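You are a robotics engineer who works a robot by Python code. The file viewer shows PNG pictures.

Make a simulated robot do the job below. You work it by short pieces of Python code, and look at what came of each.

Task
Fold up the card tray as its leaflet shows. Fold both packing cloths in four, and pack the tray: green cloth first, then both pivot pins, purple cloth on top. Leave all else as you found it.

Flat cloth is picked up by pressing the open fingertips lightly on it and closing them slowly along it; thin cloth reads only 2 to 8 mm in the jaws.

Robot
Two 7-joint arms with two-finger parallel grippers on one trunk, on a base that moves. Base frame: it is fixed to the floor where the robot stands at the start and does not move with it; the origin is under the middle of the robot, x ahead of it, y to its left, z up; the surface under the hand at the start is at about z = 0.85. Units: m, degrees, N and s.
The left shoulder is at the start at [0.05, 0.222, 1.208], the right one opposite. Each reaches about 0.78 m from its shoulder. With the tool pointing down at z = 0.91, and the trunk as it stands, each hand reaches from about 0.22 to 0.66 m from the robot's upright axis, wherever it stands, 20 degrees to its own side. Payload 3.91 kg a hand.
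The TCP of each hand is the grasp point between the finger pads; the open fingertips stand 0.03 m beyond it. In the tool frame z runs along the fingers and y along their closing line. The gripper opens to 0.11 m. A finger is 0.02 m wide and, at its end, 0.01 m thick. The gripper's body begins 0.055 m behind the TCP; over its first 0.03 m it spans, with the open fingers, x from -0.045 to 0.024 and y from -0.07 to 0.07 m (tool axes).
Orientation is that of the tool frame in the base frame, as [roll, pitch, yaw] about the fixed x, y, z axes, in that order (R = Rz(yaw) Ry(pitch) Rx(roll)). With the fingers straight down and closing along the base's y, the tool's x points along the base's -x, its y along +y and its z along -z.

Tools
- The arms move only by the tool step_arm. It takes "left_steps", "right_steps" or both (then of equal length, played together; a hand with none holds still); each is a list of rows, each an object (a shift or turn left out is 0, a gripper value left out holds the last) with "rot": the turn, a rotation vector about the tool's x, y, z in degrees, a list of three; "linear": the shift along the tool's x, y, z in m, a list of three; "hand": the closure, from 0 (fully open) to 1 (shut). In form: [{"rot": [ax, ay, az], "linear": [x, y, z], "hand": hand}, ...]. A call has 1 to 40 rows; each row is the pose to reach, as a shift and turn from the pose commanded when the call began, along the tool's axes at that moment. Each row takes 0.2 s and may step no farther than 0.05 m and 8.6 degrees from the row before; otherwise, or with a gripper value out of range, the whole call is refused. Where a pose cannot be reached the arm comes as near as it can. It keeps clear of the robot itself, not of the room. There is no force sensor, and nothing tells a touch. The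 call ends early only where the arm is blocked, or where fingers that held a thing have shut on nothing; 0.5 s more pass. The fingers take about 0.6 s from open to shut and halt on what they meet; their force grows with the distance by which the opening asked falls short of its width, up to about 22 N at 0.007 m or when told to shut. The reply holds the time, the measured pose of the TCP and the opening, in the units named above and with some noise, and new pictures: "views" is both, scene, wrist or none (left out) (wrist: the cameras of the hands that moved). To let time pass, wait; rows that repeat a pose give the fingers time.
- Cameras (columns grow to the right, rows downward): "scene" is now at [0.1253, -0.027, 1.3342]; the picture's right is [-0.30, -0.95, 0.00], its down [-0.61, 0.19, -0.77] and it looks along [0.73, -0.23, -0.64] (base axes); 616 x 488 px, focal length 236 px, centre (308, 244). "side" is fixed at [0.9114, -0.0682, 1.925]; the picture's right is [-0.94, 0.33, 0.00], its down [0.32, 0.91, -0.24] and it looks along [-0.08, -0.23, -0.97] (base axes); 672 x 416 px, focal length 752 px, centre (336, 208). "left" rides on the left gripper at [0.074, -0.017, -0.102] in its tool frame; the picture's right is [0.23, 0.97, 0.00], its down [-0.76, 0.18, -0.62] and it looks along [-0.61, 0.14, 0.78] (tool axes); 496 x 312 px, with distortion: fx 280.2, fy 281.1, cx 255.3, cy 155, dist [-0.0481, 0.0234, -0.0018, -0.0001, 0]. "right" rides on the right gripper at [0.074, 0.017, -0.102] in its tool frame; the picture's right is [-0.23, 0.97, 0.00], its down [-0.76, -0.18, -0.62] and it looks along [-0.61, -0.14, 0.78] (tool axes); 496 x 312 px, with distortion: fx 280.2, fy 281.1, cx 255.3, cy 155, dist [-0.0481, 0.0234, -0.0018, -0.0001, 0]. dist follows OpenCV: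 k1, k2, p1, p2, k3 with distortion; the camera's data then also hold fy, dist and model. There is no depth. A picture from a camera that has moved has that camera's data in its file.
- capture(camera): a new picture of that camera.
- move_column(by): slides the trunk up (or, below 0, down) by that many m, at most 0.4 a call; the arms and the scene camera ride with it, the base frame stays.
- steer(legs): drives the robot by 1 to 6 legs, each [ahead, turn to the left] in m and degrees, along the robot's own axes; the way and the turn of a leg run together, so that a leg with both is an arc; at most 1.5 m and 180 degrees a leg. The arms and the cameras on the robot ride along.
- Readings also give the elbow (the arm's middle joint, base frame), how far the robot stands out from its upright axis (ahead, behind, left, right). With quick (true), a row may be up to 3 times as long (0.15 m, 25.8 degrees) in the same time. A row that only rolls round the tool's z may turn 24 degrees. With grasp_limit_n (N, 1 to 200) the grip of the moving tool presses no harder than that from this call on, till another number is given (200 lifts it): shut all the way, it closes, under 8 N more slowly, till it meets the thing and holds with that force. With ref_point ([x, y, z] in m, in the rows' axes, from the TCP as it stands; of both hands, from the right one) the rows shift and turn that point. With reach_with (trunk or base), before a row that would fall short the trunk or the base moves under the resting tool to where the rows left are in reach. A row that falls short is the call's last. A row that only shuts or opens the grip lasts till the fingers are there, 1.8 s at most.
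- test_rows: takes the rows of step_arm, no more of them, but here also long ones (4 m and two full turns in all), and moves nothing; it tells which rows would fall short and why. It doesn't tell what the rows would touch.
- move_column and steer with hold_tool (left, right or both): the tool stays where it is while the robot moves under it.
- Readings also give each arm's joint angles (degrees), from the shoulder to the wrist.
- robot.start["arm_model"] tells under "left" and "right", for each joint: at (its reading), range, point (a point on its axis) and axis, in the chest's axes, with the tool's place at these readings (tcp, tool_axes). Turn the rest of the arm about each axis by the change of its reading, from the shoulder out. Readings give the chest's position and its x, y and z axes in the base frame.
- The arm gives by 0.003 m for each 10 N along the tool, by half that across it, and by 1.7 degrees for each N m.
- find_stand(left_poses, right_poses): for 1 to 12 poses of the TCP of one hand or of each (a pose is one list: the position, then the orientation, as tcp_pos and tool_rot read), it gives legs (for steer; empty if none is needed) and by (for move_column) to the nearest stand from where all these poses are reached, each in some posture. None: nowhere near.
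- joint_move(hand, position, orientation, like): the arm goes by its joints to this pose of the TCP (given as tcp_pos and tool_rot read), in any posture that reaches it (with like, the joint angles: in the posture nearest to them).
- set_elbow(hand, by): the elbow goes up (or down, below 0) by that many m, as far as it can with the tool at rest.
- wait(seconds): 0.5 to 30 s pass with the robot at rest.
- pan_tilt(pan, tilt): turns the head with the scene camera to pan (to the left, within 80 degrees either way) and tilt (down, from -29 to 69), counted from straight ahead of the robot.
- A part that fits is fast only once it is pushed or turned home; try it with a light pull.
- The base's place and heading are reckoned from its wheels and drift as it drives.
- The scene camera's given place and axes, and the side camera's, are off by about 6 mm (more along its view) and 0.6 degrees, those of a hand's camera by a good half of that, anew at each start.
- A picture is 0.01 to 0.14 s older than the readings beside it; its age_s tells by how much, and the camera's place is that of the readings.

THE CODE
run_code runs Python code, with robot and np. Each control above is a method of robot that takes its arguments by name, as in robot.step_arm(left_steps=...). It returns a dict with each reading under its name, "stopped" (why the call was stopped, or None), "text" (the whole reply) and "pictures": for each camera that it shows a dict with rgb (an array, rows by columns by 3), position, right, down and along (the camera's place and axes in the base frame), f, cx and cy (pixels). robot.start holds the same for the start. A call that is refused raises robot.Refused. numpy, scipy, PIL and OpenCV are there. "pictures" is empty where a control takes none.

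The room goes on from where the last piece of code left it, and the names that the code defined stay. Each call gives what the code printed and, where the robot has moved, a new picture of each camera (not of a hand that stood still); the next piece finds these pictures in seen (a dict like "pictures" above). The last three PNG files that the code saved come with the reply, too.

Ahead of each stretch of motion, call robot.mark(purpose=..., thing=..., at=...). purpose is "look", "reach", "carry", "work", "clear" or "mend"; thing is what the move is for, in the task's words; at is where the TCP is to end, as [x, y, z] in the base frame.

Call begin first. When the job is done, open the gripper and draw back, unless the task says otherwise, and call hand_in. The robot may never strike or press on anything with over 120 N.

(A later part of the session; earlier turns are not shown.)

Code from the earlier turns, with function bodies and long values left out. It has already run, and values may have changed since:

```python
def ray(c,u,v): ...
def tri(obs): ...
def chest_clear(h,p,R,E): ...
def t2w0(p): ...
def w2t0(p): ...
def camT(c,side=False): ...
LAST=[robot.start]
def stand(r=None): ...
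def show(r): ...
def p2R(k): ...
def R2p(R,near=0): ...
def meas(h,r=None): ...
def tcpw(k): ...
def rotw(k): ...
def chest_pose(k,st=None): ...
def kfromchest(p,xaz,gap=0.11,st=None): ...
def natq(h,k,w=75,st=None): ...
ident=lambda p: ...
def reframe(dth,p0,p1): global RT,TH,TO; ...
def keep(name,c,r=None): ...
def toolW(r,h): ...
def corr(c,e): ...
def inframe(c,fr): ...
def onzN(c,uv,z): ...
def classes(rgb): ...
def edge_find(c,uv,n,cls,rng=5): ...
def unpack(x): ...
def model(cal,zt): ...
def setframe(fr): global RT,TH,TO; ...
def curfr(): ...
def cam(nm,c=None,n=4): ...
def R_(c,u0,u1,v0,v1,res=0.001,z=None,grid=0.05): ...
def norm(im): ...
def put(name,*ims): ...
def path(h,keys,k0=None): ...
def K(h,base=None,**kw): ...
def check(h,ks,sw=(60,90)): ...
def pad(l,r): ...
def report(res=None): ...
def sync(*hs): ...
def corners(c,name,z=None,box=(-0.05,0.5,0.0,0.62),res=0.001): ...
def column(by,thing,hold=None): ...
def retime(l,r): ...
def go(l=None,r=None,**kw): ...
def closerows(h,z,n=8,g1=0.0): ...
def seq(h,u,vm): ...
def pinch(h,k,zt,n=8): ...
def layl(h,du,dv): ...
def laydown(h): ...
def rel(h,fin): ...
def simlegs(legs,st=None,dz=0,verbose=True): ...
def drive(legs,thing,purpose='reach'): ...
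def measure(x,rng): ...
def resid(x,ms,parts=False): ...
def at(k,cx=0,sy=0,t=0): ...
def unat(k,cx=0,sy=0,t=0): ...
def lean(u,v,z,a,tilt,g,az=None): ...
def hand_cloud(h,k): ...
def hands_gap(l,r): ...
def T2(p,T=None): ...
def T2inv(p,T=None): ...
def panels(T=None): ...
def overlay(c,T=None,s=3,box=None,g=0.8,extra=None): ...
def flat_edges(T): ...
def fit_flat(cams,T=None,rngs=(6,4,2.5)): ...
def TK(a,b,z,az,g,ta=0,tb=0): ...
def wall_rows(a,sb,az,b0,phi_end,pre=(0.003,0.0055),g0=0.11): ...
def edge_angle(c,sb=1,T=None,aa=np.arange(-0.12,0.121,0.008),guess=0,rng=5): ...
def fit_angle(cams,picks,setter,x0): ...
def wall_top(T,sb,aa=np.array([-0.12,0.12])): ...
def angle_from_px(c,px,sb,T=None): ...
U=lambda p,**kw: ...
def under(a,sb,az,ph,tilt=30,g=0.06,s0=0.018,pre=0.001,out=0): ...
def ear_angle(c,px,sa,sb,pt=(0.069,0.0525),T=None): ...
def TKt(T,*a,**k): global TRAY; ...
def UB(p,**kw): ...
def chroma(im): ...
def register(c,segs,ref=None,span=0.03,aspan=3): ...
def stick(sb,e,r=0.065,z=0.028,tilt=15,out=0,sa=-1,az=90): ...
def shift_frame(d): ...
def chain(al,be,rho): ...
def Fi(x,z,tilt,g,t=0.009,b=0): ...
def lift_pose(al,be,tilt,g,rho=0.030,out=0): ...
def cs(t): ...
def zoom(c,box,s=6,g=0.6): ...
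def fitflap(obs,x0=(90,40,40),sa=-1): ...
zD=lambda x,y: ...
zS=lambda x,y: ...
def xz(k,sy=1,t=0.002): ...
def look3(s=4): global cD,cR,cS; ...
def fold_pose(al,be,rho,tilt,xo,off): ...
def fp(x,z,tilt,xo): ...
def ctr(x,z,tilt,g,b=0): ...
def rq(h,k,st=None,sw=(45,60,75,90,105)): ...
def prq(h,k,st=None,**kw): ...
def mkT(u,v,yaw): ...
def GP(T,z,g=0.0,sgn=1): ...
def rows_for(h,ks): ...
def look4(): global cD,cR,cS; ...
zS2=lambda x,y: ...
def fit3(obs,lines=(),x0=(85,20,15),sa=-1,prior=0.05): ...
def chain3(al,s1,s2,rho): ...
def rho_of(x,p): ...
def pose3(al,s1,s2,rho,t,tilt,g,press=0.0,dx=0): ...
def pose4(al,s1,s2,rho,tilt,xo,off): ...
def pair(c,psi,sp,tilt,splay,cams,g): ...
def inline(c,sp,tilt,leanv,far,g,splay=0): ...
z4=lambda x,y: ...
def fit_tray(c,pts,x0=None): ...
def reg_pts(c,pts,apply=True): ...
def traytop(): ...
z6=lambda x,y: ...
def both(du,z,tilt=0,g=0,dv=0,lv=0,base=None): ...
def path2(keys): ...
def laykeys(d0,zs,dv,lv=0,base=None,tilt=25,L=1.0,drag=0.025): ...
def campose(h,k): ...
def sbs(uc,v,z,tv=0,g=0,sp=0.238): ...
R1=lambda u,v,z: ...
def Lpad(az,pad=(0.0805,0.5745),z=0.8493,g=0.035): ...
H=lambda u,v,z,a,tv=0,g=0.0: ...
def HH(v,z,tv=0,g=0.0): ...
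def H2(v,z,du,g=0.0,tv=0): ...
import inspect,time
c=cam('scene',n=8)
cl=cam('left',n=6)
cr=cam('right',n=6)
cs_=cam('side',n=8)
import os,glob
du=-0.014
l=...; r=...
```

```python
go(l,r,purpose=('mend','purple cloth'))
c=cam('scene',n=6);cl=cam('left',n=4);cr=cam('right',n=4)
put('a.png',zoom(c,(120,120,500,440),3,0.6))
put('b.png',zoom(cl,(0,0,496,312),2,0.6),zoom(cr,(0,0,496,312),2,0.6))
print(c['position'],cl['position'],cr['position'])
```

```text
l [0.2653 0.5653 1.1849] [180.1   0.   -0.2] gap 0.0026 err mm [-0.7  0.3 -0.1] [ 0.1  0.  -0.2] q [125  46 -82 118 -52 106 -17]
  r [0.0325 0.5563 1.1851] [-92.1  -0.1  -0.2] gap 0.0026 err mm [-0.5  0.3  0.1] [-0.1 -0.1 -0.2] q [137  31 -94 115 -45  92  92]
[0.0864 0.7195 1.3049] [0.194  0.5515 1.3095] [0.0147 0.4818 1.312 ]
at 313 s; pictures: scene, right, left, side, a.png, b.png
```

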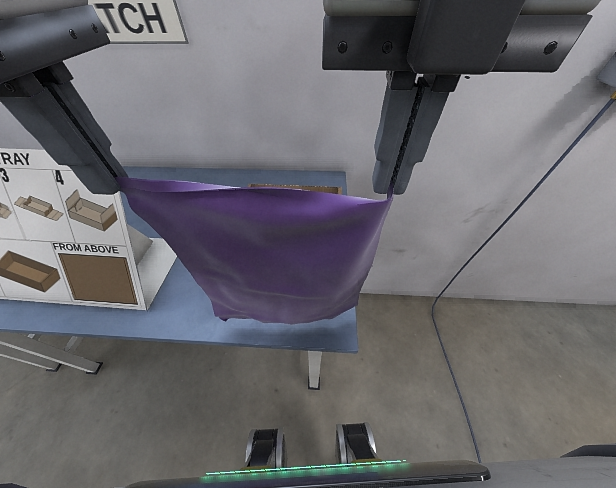

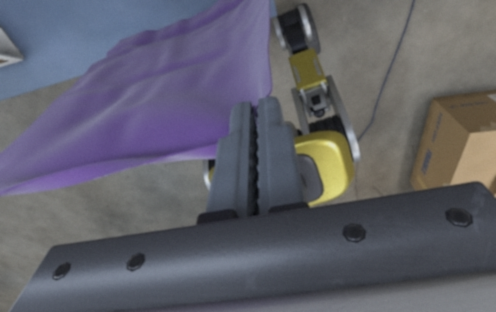

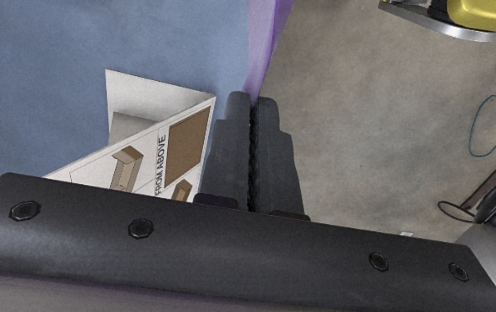

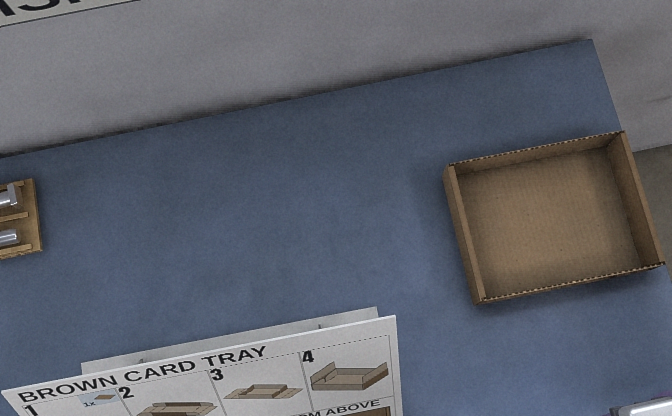

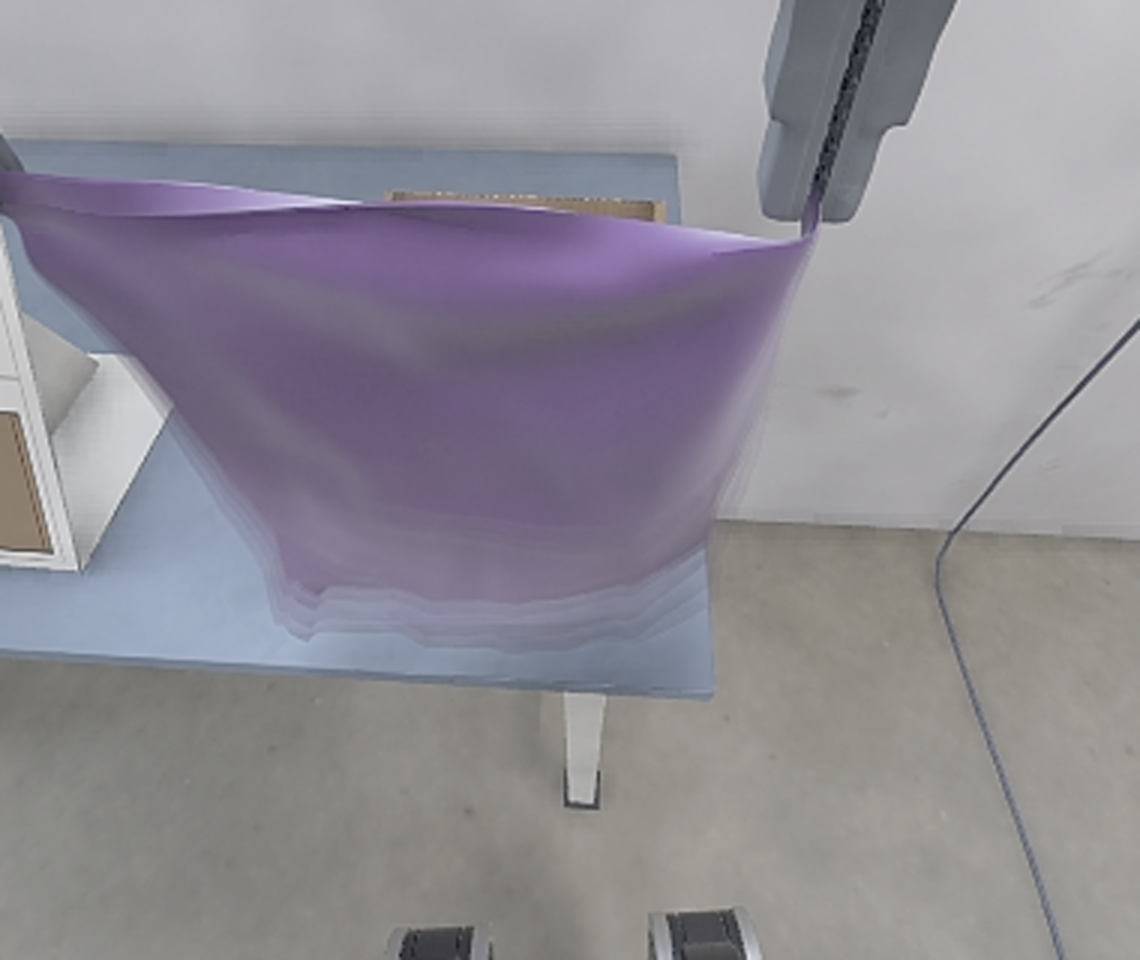

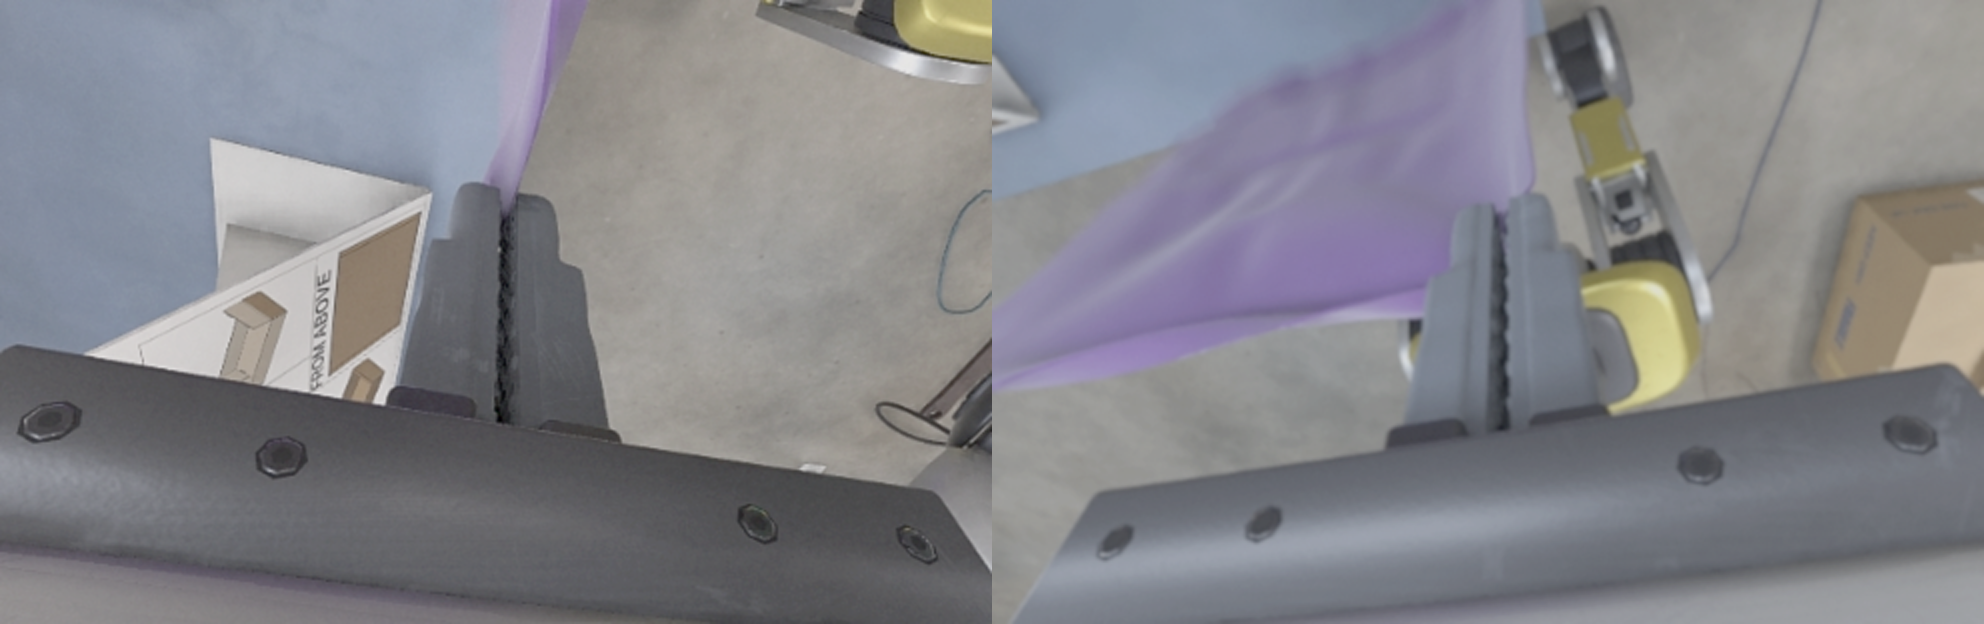

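```python
time.sleep(2.5)
c=cam('scene',n=3);cl=cam('left',n=2);cr=cam('right',n=3)
put('a.png',zoom(c,(180,240,380,340),7,0.6))
put('b.png',zoom(cr,(0,0,300,200),4,0.6))
def onv(c,px,v):
    d=ray(c,px);d=np.ravel(d);t=(v-c['position'][1])/d[1];return c['position']+t*d
for px in [(217,317),(290,322),(357,305)]: print(onv(c,px,0.56))
```

```text
Traceback (most recent call last):
  File "code153", line 7, in <module>
    for px in [(217,317),(290,322),(357,305)]: print(onv(c,px,0.56))
                                                     ~~~^^^^^^^^^^^
  File "code153", line 6, in onv
    d=ray(c,px);d=np.ravel(d);t=(v-c['position'][1])/d[1];return c['position']+t*d
TypeError: ray() missing 1 required positional argument: 'v'
at 313 s; pictures: a.png, b.png
```

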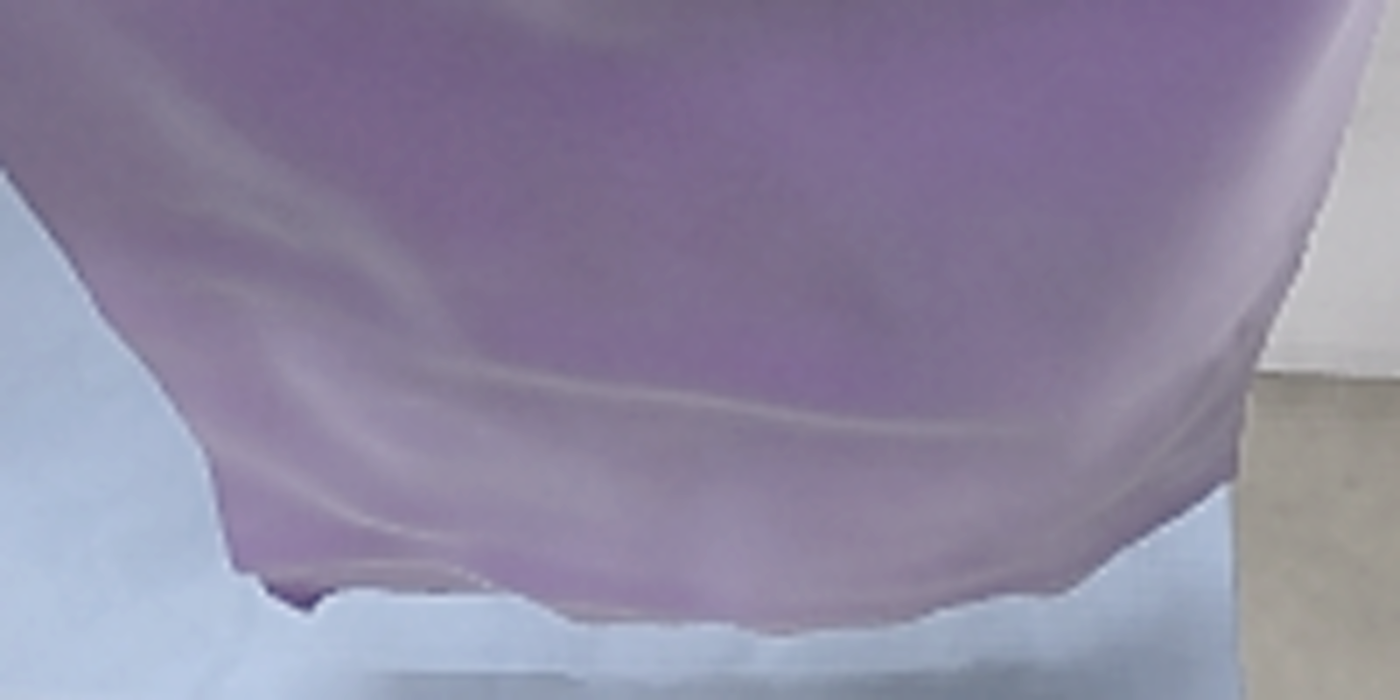

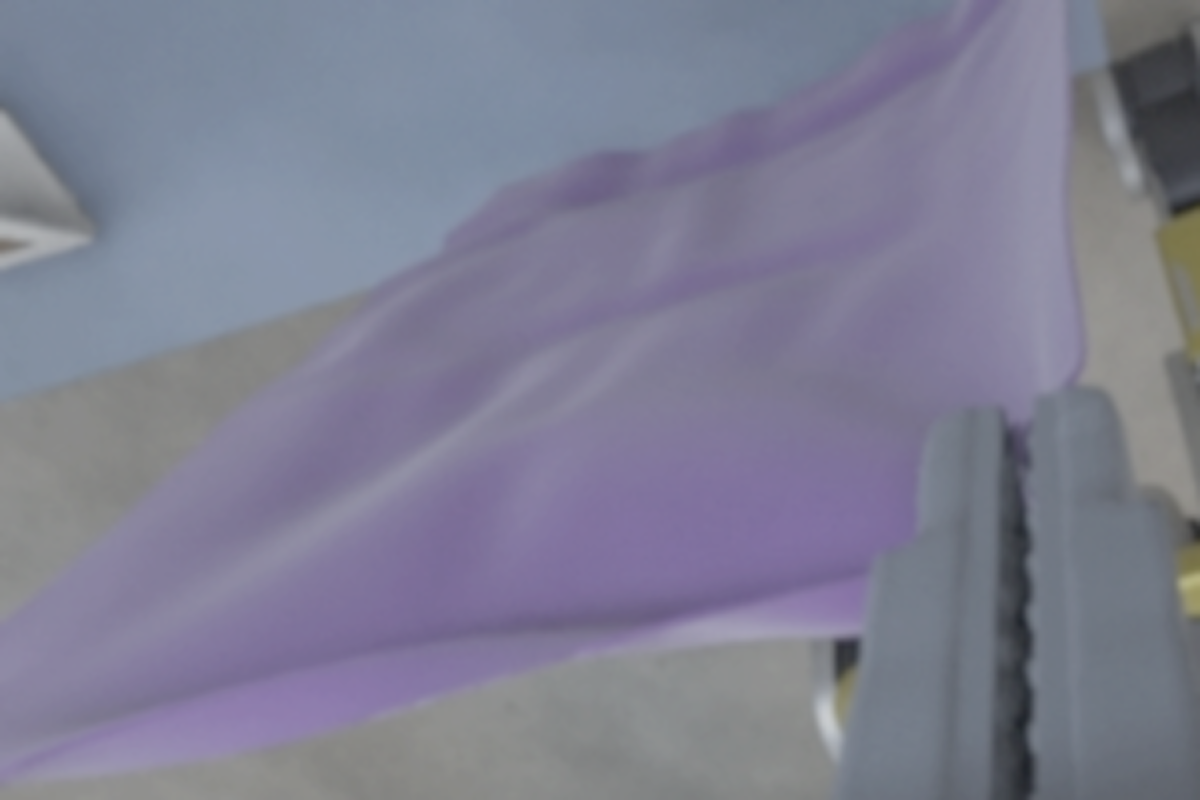

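```python
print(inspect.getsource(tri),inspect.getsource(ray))
def onv(c,px,v):
    d=np.ravel(ray(c,*px));t=(v-c['position'][1])/d[1];return c['position']+t*d
def tri2(c1,p1,c2,p2):
    a=np.ravel(ray(c1,*p1));b=np.ravel(ray(c2,*p2));A=np.stack([a,-b],1);t=np.linalg.lstsq(A,c2['position']-c1['position'],rcond=None)[0]
    P=c1['position']+t[0]*a;Q=c2['position']+t[1]*b;return (P+Q)/2,np.linalg.norm(P-Q)
for ps in [(213.6,321.4),(223.6,327.1),(240,325),(262,329),(290,330),(332,325),(356,308.5)]:
    print(ps,onv(c,ps,0.56))
    for pr in [(112,61),(125,47),(152,38),(185,28),(225,8)]:
        P,e=tri2(c,ps,cr,pr)
        if e<0.012: print('   ',pr,np.round(P,3),round(e,4))
robot_t=robot.capture(camera='scene');print(robot_t['text'][:200])
```

```text
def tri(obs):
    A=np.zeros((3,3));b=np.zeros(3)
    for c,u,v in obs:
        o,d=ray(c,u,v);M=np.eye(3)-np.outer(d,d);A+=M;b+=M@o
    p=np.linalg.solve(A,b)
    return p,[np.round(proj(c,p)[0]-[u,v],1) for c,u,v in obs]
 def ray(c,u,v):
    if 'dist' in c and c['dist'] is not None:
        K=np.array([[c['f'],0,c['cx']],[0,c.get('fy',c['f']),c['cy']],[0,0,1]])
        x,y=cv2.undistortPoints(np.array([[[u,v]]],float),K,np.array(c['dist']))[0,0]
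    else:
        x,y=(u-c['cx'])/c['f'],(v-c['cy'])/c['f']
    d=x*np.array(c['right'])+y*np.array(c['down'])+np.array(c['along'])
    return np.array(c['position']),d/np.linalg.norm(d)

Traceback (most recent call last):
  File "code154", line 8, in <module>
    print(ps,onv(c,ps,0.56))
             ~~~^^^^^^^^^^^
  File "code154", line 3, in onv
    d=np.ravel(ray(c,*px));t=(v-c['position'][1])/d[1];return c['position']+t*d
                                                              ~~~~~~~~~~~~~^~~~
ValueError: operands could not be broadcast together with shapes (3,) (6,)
at 313 s; pictures: none, as the robot has not moved
```

```python
def onv(c,px,v):
    o,d=ray(c,*px);return o+(v-o[1])/d[1]*d
def tri2(c1,p1,c2,p2):
    a=ray(c1,*p1)[1];b=ray(c2,*p2)[1];A=np.stack([a,-b],1);t=np.linalg.lstsq(A,c2['position']-c1['position'],rcond=None)[0]
    P=c1['position']+t[0]*a;Q=c2['position']+t[1]*b;return (P+Q)/2,np.linalg.norm(P-Q)
for ps in [(213.6,321.4),(223.6,327.1),(240,325),(262,329),(290,330),(332,325),(356,308.5)]:
    print(ps,np.round(onv(c,ps,0.56),3))
    for pr in [(112,61),(125,47),(152,38),(185,28),(225,8)]:
        P,e=tri2(c,ps,cr,pr)
        if e<0.012: print('   ',pr,np.round(P,3),round(e,4))
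c_=cam('scene',n=2);put('a.png',zoom(c_,(180,240,380,360),6,0.6))
```

```text
(213.6, 321.4) [0.277 0.56  0.879]
    (112, 61) [0.264 0.569 0.899] 0.0083
(223.6, 327.1) [0.266 0.56  0.853]
    (112, 61) [0.255 0.572 0.894] 0.0118
(240, 325) [0.229 0.56  0.869]
(262, 329) [0.19  0.56  0.855]
    (152, 38) [0.192 0.563 0.869] 0.0105
(290, 330) [0.136 0.56  0.858]
    (185, 28) [0.138 0.563 0.87 ] 0.0081
(332, 325) [0.059 0.56  0.895]
(356, 308.5) [0.027 0.56  0.966]
at 313 s; pictures: a.png
```

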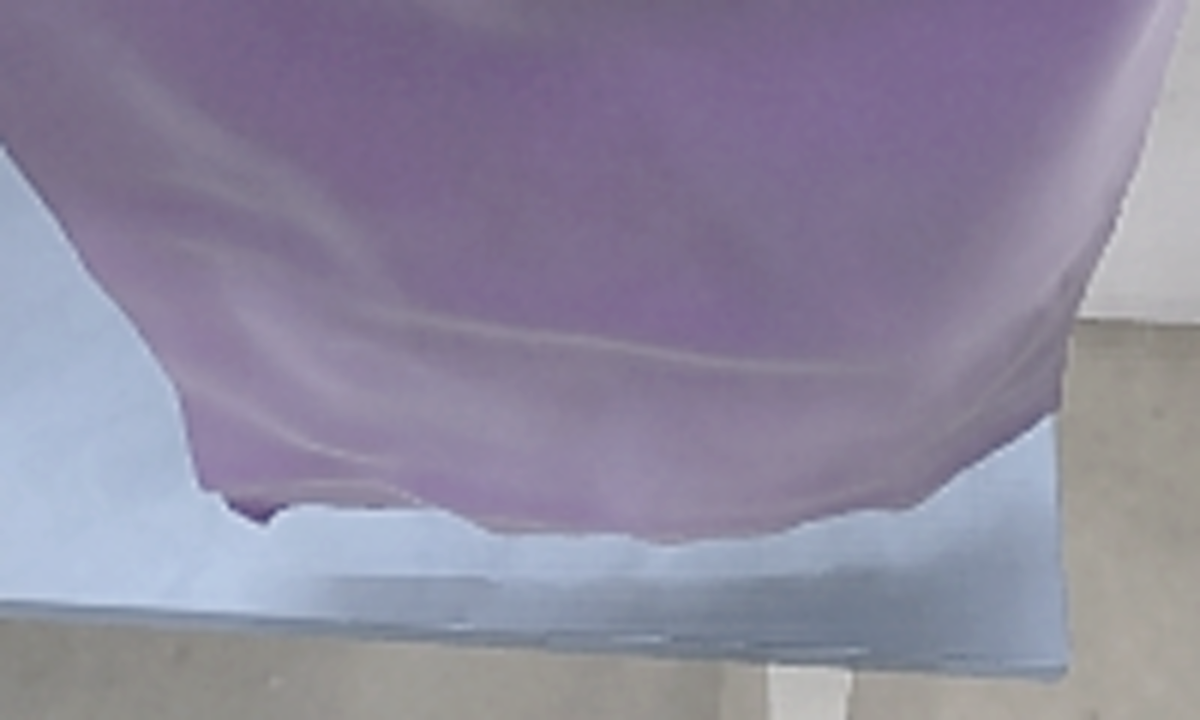

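```python
LAST[0]=robot.wait(seconds=1.5)
c=cam('scene',n=3);cr=cam('right',n=3)
put('a.png',zoom(c,(180,240,380,360),6,0.6))
put('b.png',zoom(cr,(0,0,300,200),4,0.6))
```

```text
at 315 s; pictures: scene, side, a.png, b.png
```

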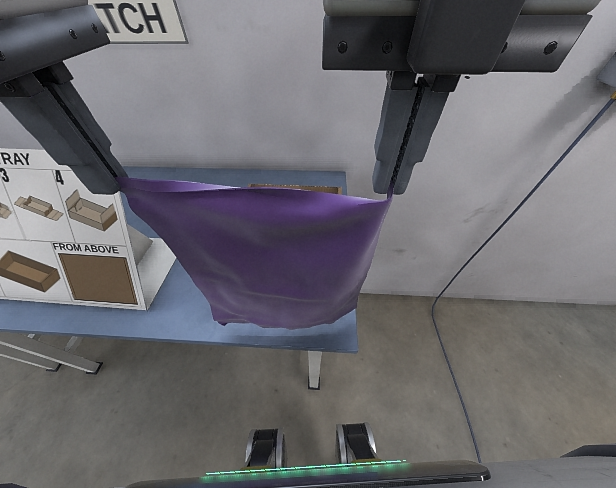

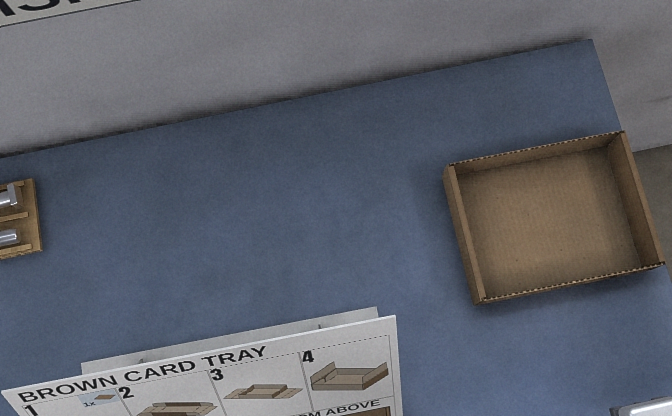

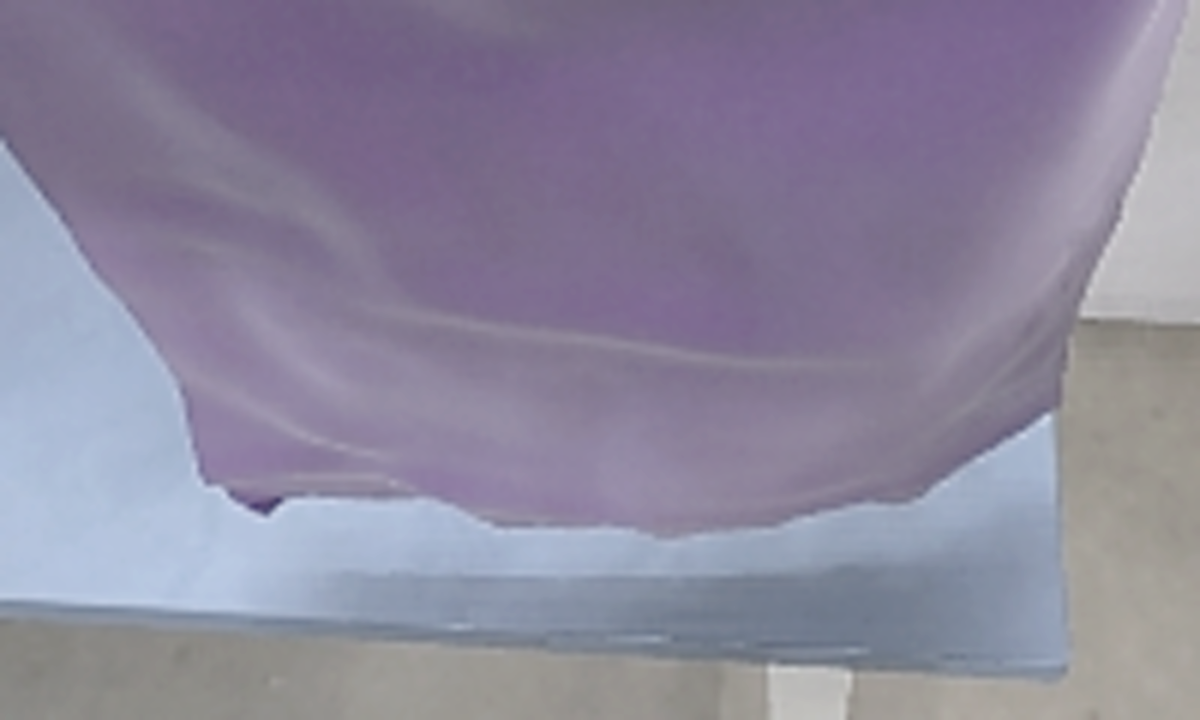

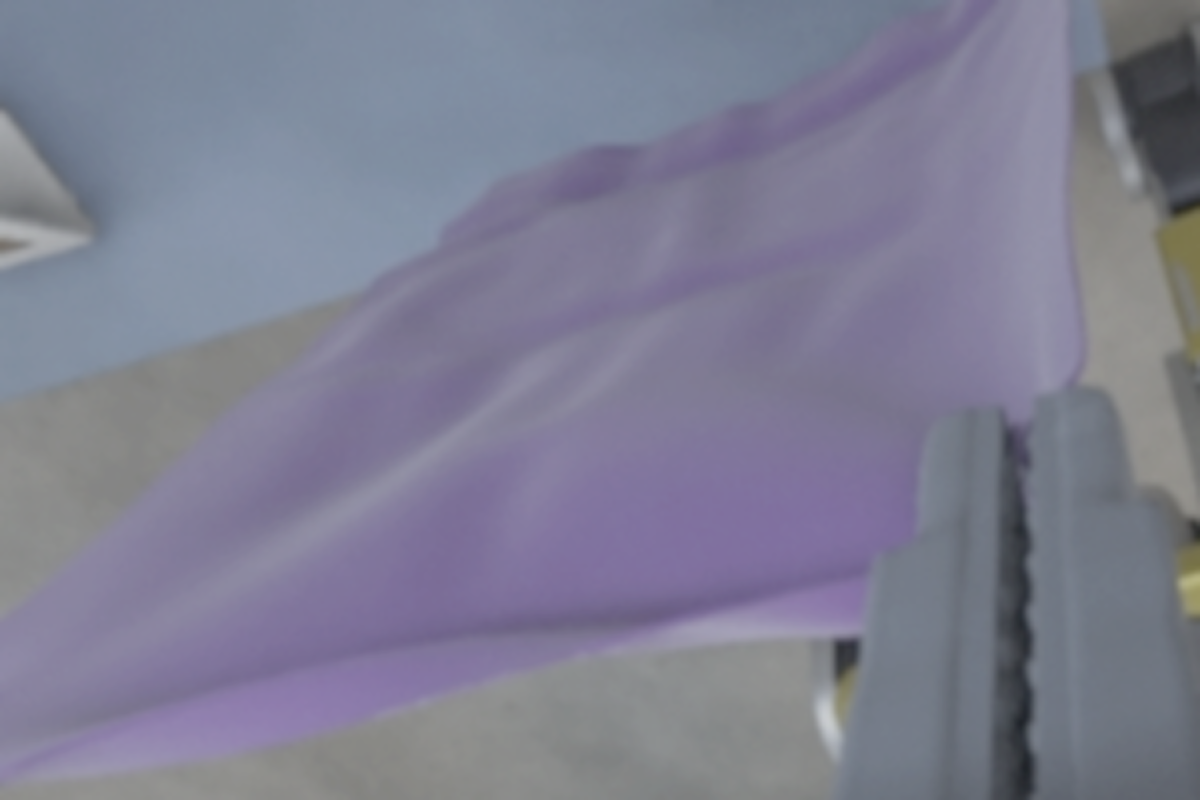

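```python
l,r=path2([(3,H2(0.618,1.175,du)),(3,H2(0.622,1.105,du)),(3,H2(0.565,1.085,du)),(4,H2(0.47,1.08,du))])
print(hands_gap(l,r));go(l,r,test=True)
```

```text
0.057928030220620465
left: stand 0.138 wall 0.412 chest 0.046 jointmargin 5 step 0.031/0.0 n=13
right: stand 0.336 wall 0.378 chest 0.058 jointmargin 6 step 0.031/0.0 n=13
right hand would fall short: row 1, 2, 3, 4, 5, 6 (row 1: the arm would meet the robot's body; short by 0.006 m and 0.0 degrees; another posture of the arm reaches the last pose; with reach_with the robot looks for a place from which the rows are in reach)
at 315 s; pictures: scene, side
```

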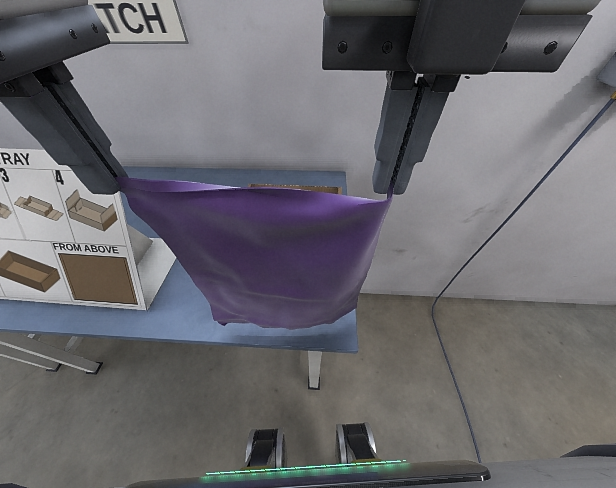

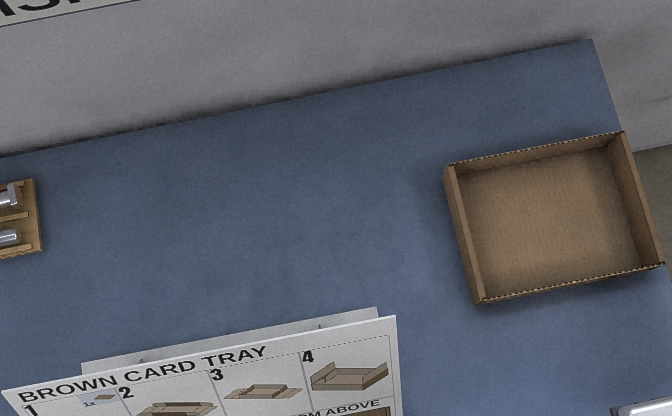

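```python
def H3(v,z,du,tvl=0,tvr=None,g=0.0): return H(0.280+du,v,z,180,tvl,g),H(0.047+du,v-0.009,z,-92,tvl if tvr is None else tvr,g)
print(p2R(H3(0.6,1.1,du,15)[1])[:,2])
for t in(12,18):
    l,r=path2([(3,H3(0.618,1.18,du,t)),(3,H3(0.628,1.11,du,t)),(3,H3(0.57,1.085,du,t*0.5)),(4,H3(0.47,1.08,du,0))])
    print(hands_gap(l,r));go(l,r,test=True)
```

```text
[ 0.      0.2588 -0.9659]
0.057928030220620465
left: stand 0.138 wall 0.412 chest 0.063 jointmargin 5 step 0.032/5.8 n=13
right: stand 0.336 wall 0.378 chest 0.075 jointmargin 7 step 0.032/5.8 n=13
every row is in reach
0.057928030220620465
left: stand 0.138 wall 0.412 chest 0.075 jointmargin 3 step 0.029/7.5 n=14
right: stand 0.336 wall 0.378 chest 0.087 jointmargin 7 step 0.029/7.5 n=14
every row is in reach
at 315 s; pictures: scene, side
```

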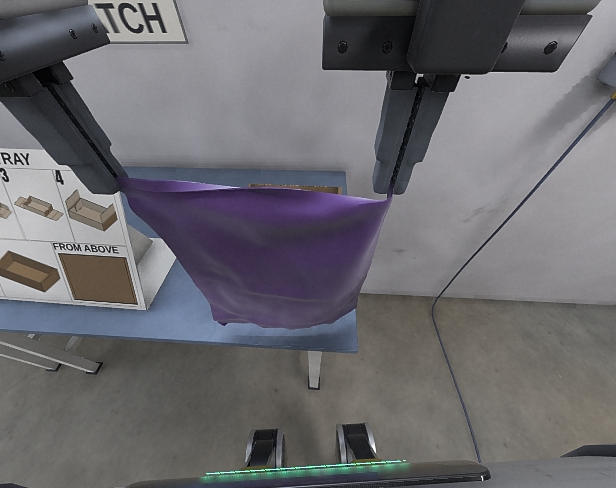

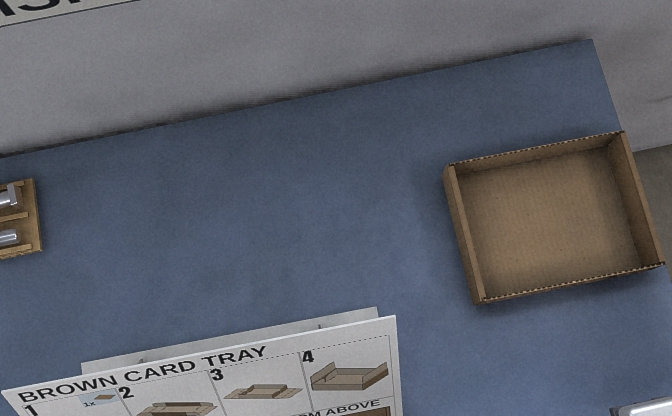

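```python
t=15
l,r=path2([(5,H3(0.636,1.182,du,t)),(4,H3(0.642,1.105,du,t)),(3,H3(0.575,1.08,du,t*0.5)),(4,H3(0.47,1.075,du,0))])
res=robot.test_rows(left_steps=rows_for('left',l),right_steps=rows_for('right',r));print(res['text'])
if 'every row' in res['text']:
    go(l,r,purpose=('work','purple cloth'))
    c=cam('scene',n=3);cr=cam('right',n=3);cs_=cam('side',n=3)
    put('a.png',zoom(c,(180,200,380,360),6,0.6))
    put('b.png',R_(c,-0.05,0.35,0.3,0.62,0.0005),R_(cs_,-0.05,0.35,0.3,0.62,0.0005))
```

```text
right hand would fall short: row 5 (row 5: the arm would meet the robot's body; short by 0.008 m and 2.0 degrees; another posture of the arm reaches the last pose; with reach_with the robot looks for a place from which the rows are in reach)
at 315 s; pictures: scene, side
```

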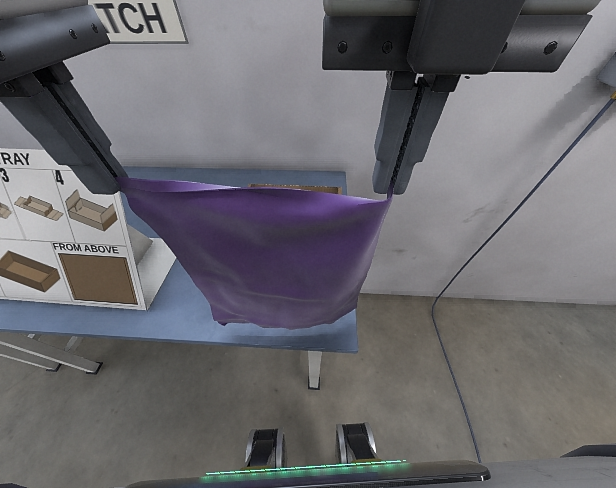

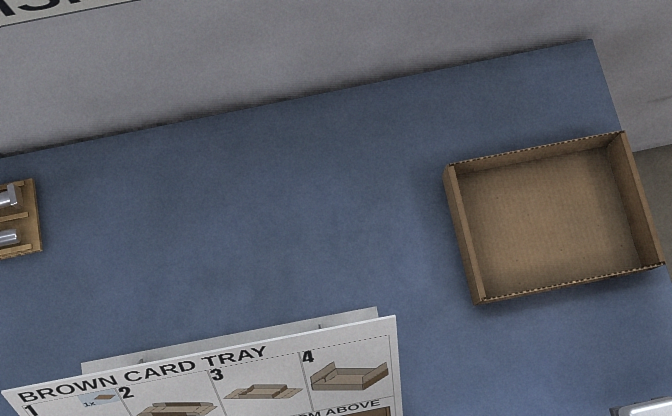

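```python
l,r=path2([(5,H3(0.632,1.18,du,15,20)),(4,H3(0.640,1.105,du,15,20)),(3,H3(0.575,1.08,du,7,10)),(4,H3(0.47,1.075,du,0))])
res=robot.test_rows(left_steps=rows_for('left',l),right_steps=rows_for('right',r));print(res['text'])
if 'every row' in res['text']:
    go(l,r,purpose=('work','purple cloth'))
    c=cam('scene',n=3);cr=cam('right',n=3);cs_=cam('side',n=3)
    put('a.png',zoom(c,(180,200,380,360),6,0.6))
    put('b.png',R_(c,-0.05,0.35,0.3,0.62,0.0005),R_(cs_,-0.05,0.35,0.3,0.62,0.0005))
```

```text
every row is in reach
  l [0.2654 0.4695 1.0747] [180.1   0.1   0.2] gap 0.0026 err mm [-0.6 -0.5 -0.3] [0.1 0.1 0.2] q [110  42 -93 111 -72  95 -28]
  r [0.0326 0.4606 1.0746] [-92.   -0.1   0. ] gap 0.0026 err mm [-0.4 -0.4 -0.4] [-0.  -0.1  0. ] q [ 124   30 -108  110  -62   81   82]
at 320 s; pictures: scene, right, left, side, a.png, b.png
```

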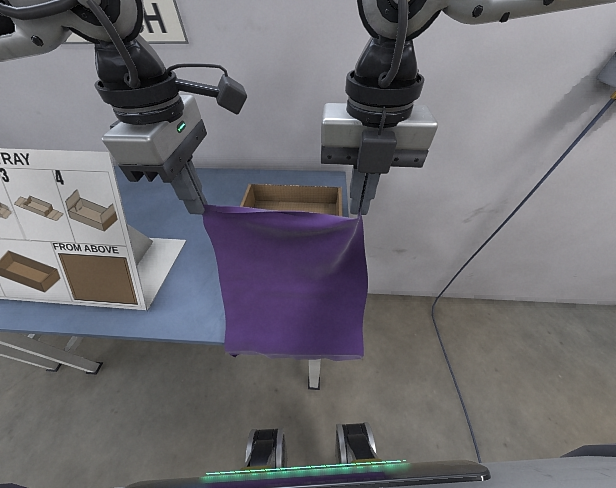

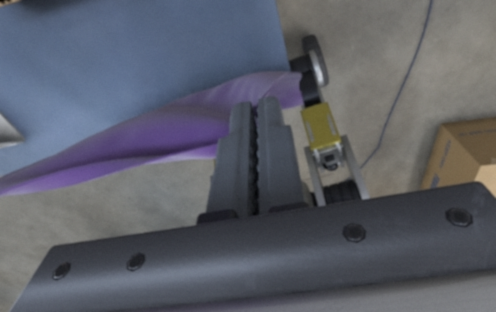

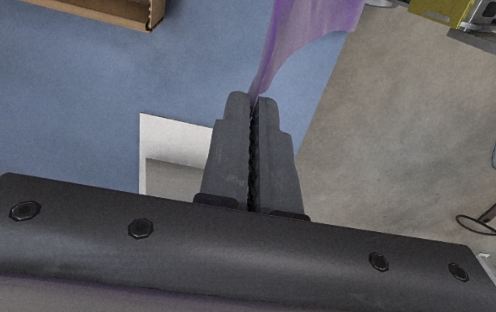

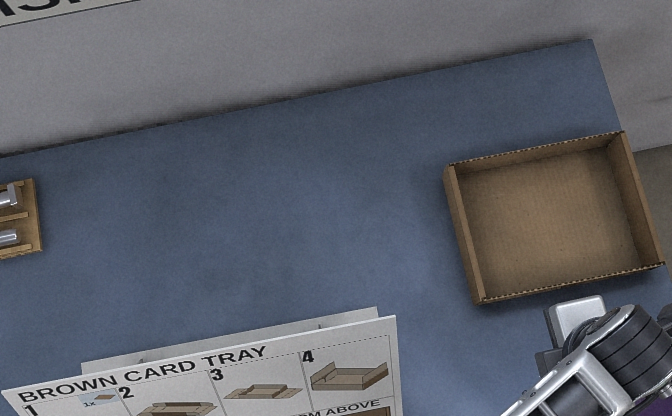

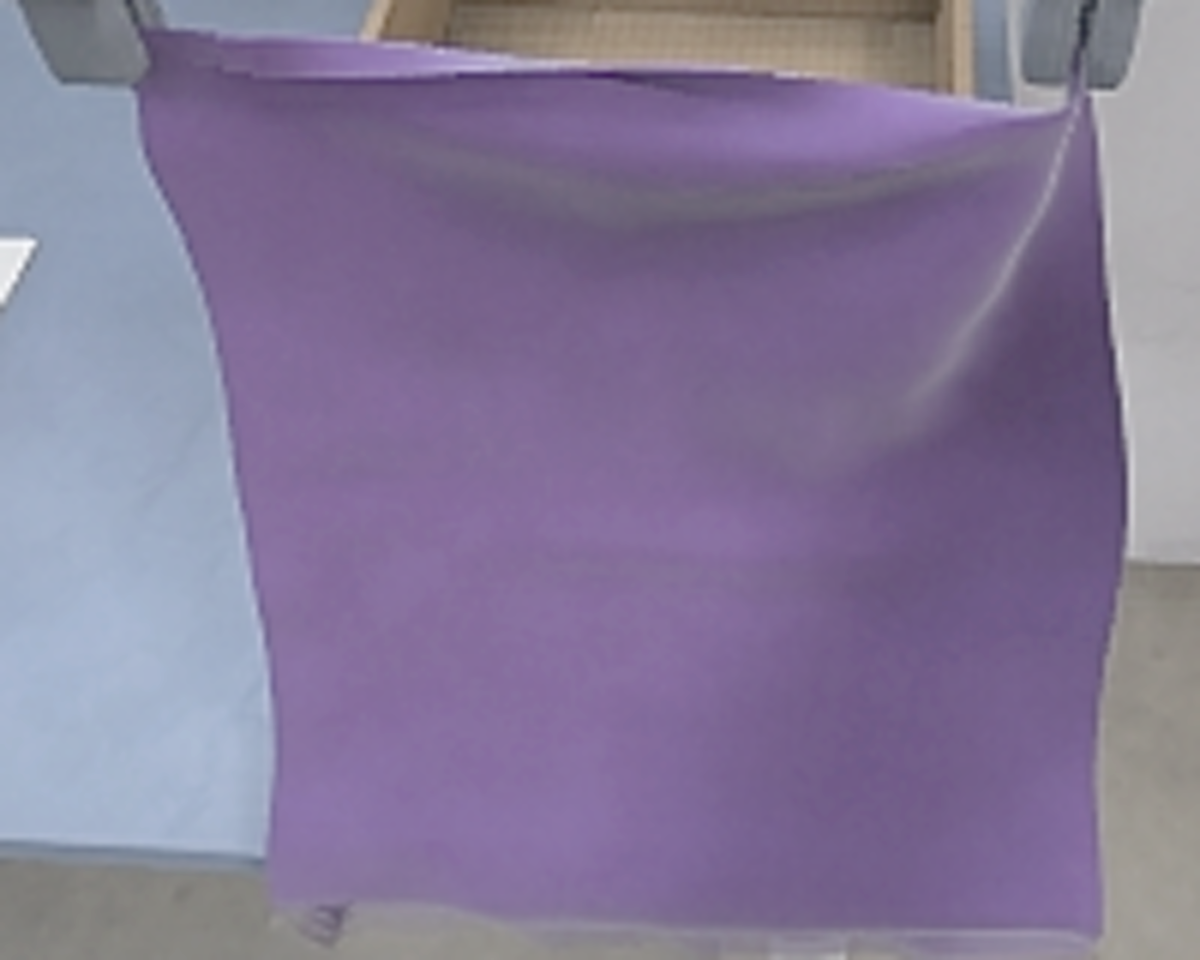

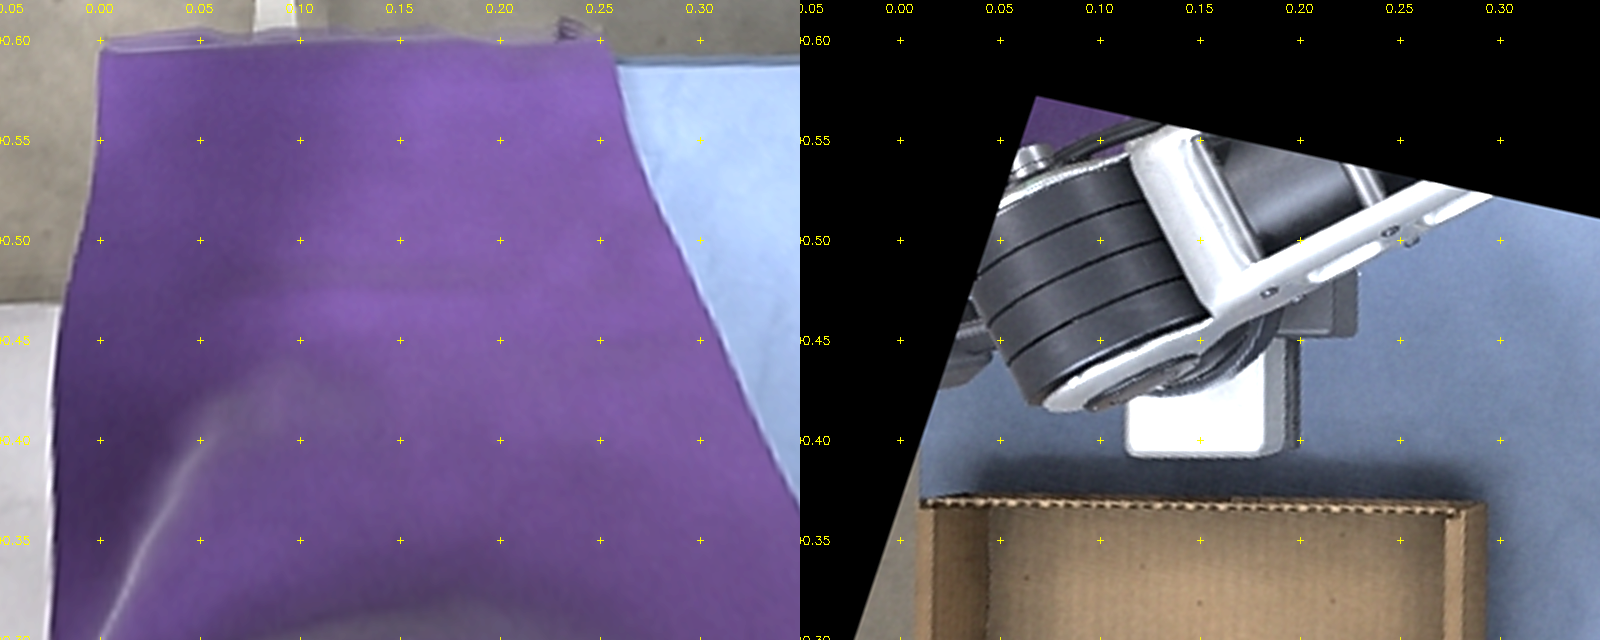

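```python
du=0.0
l,r=path2([(6,H3(0.392,1.052,du,0))])
go(l,r,purpose=('work','purple cloth'))
c=cam('scene',n=3);cr=cam('right',n=3);cs_=cam('side',n=3);cl=cam('left',n=3)
put('a.png',zoom(c,(180,180,380,360),6,0.6))
put('b.png',R_(c,-0.05,0.35,0.3,0.62,0.0005),R_(cs_,-0.05,0.35,0.3,0.62,0.0005))
```

```text
l [0.28   0.392  1.0519] [180.1   0.   -0.1] gap 0.0026 err mm [-0.  -0.  -0.1] [ 0.1  0.  -0.1] q [106  36 -96  93 -77  92 -40]
  r [0.047  0.3828 1.0516] [-92.   -0.1   0. ] gap 0.0026 err mm [-0.  -0.2 -0.4] [-0.  -0.1  0. ] q [ 116   24 -110   92  -66   82   71]
at 322 s; pictures: scene, right, left, side, a.png, b.png
```

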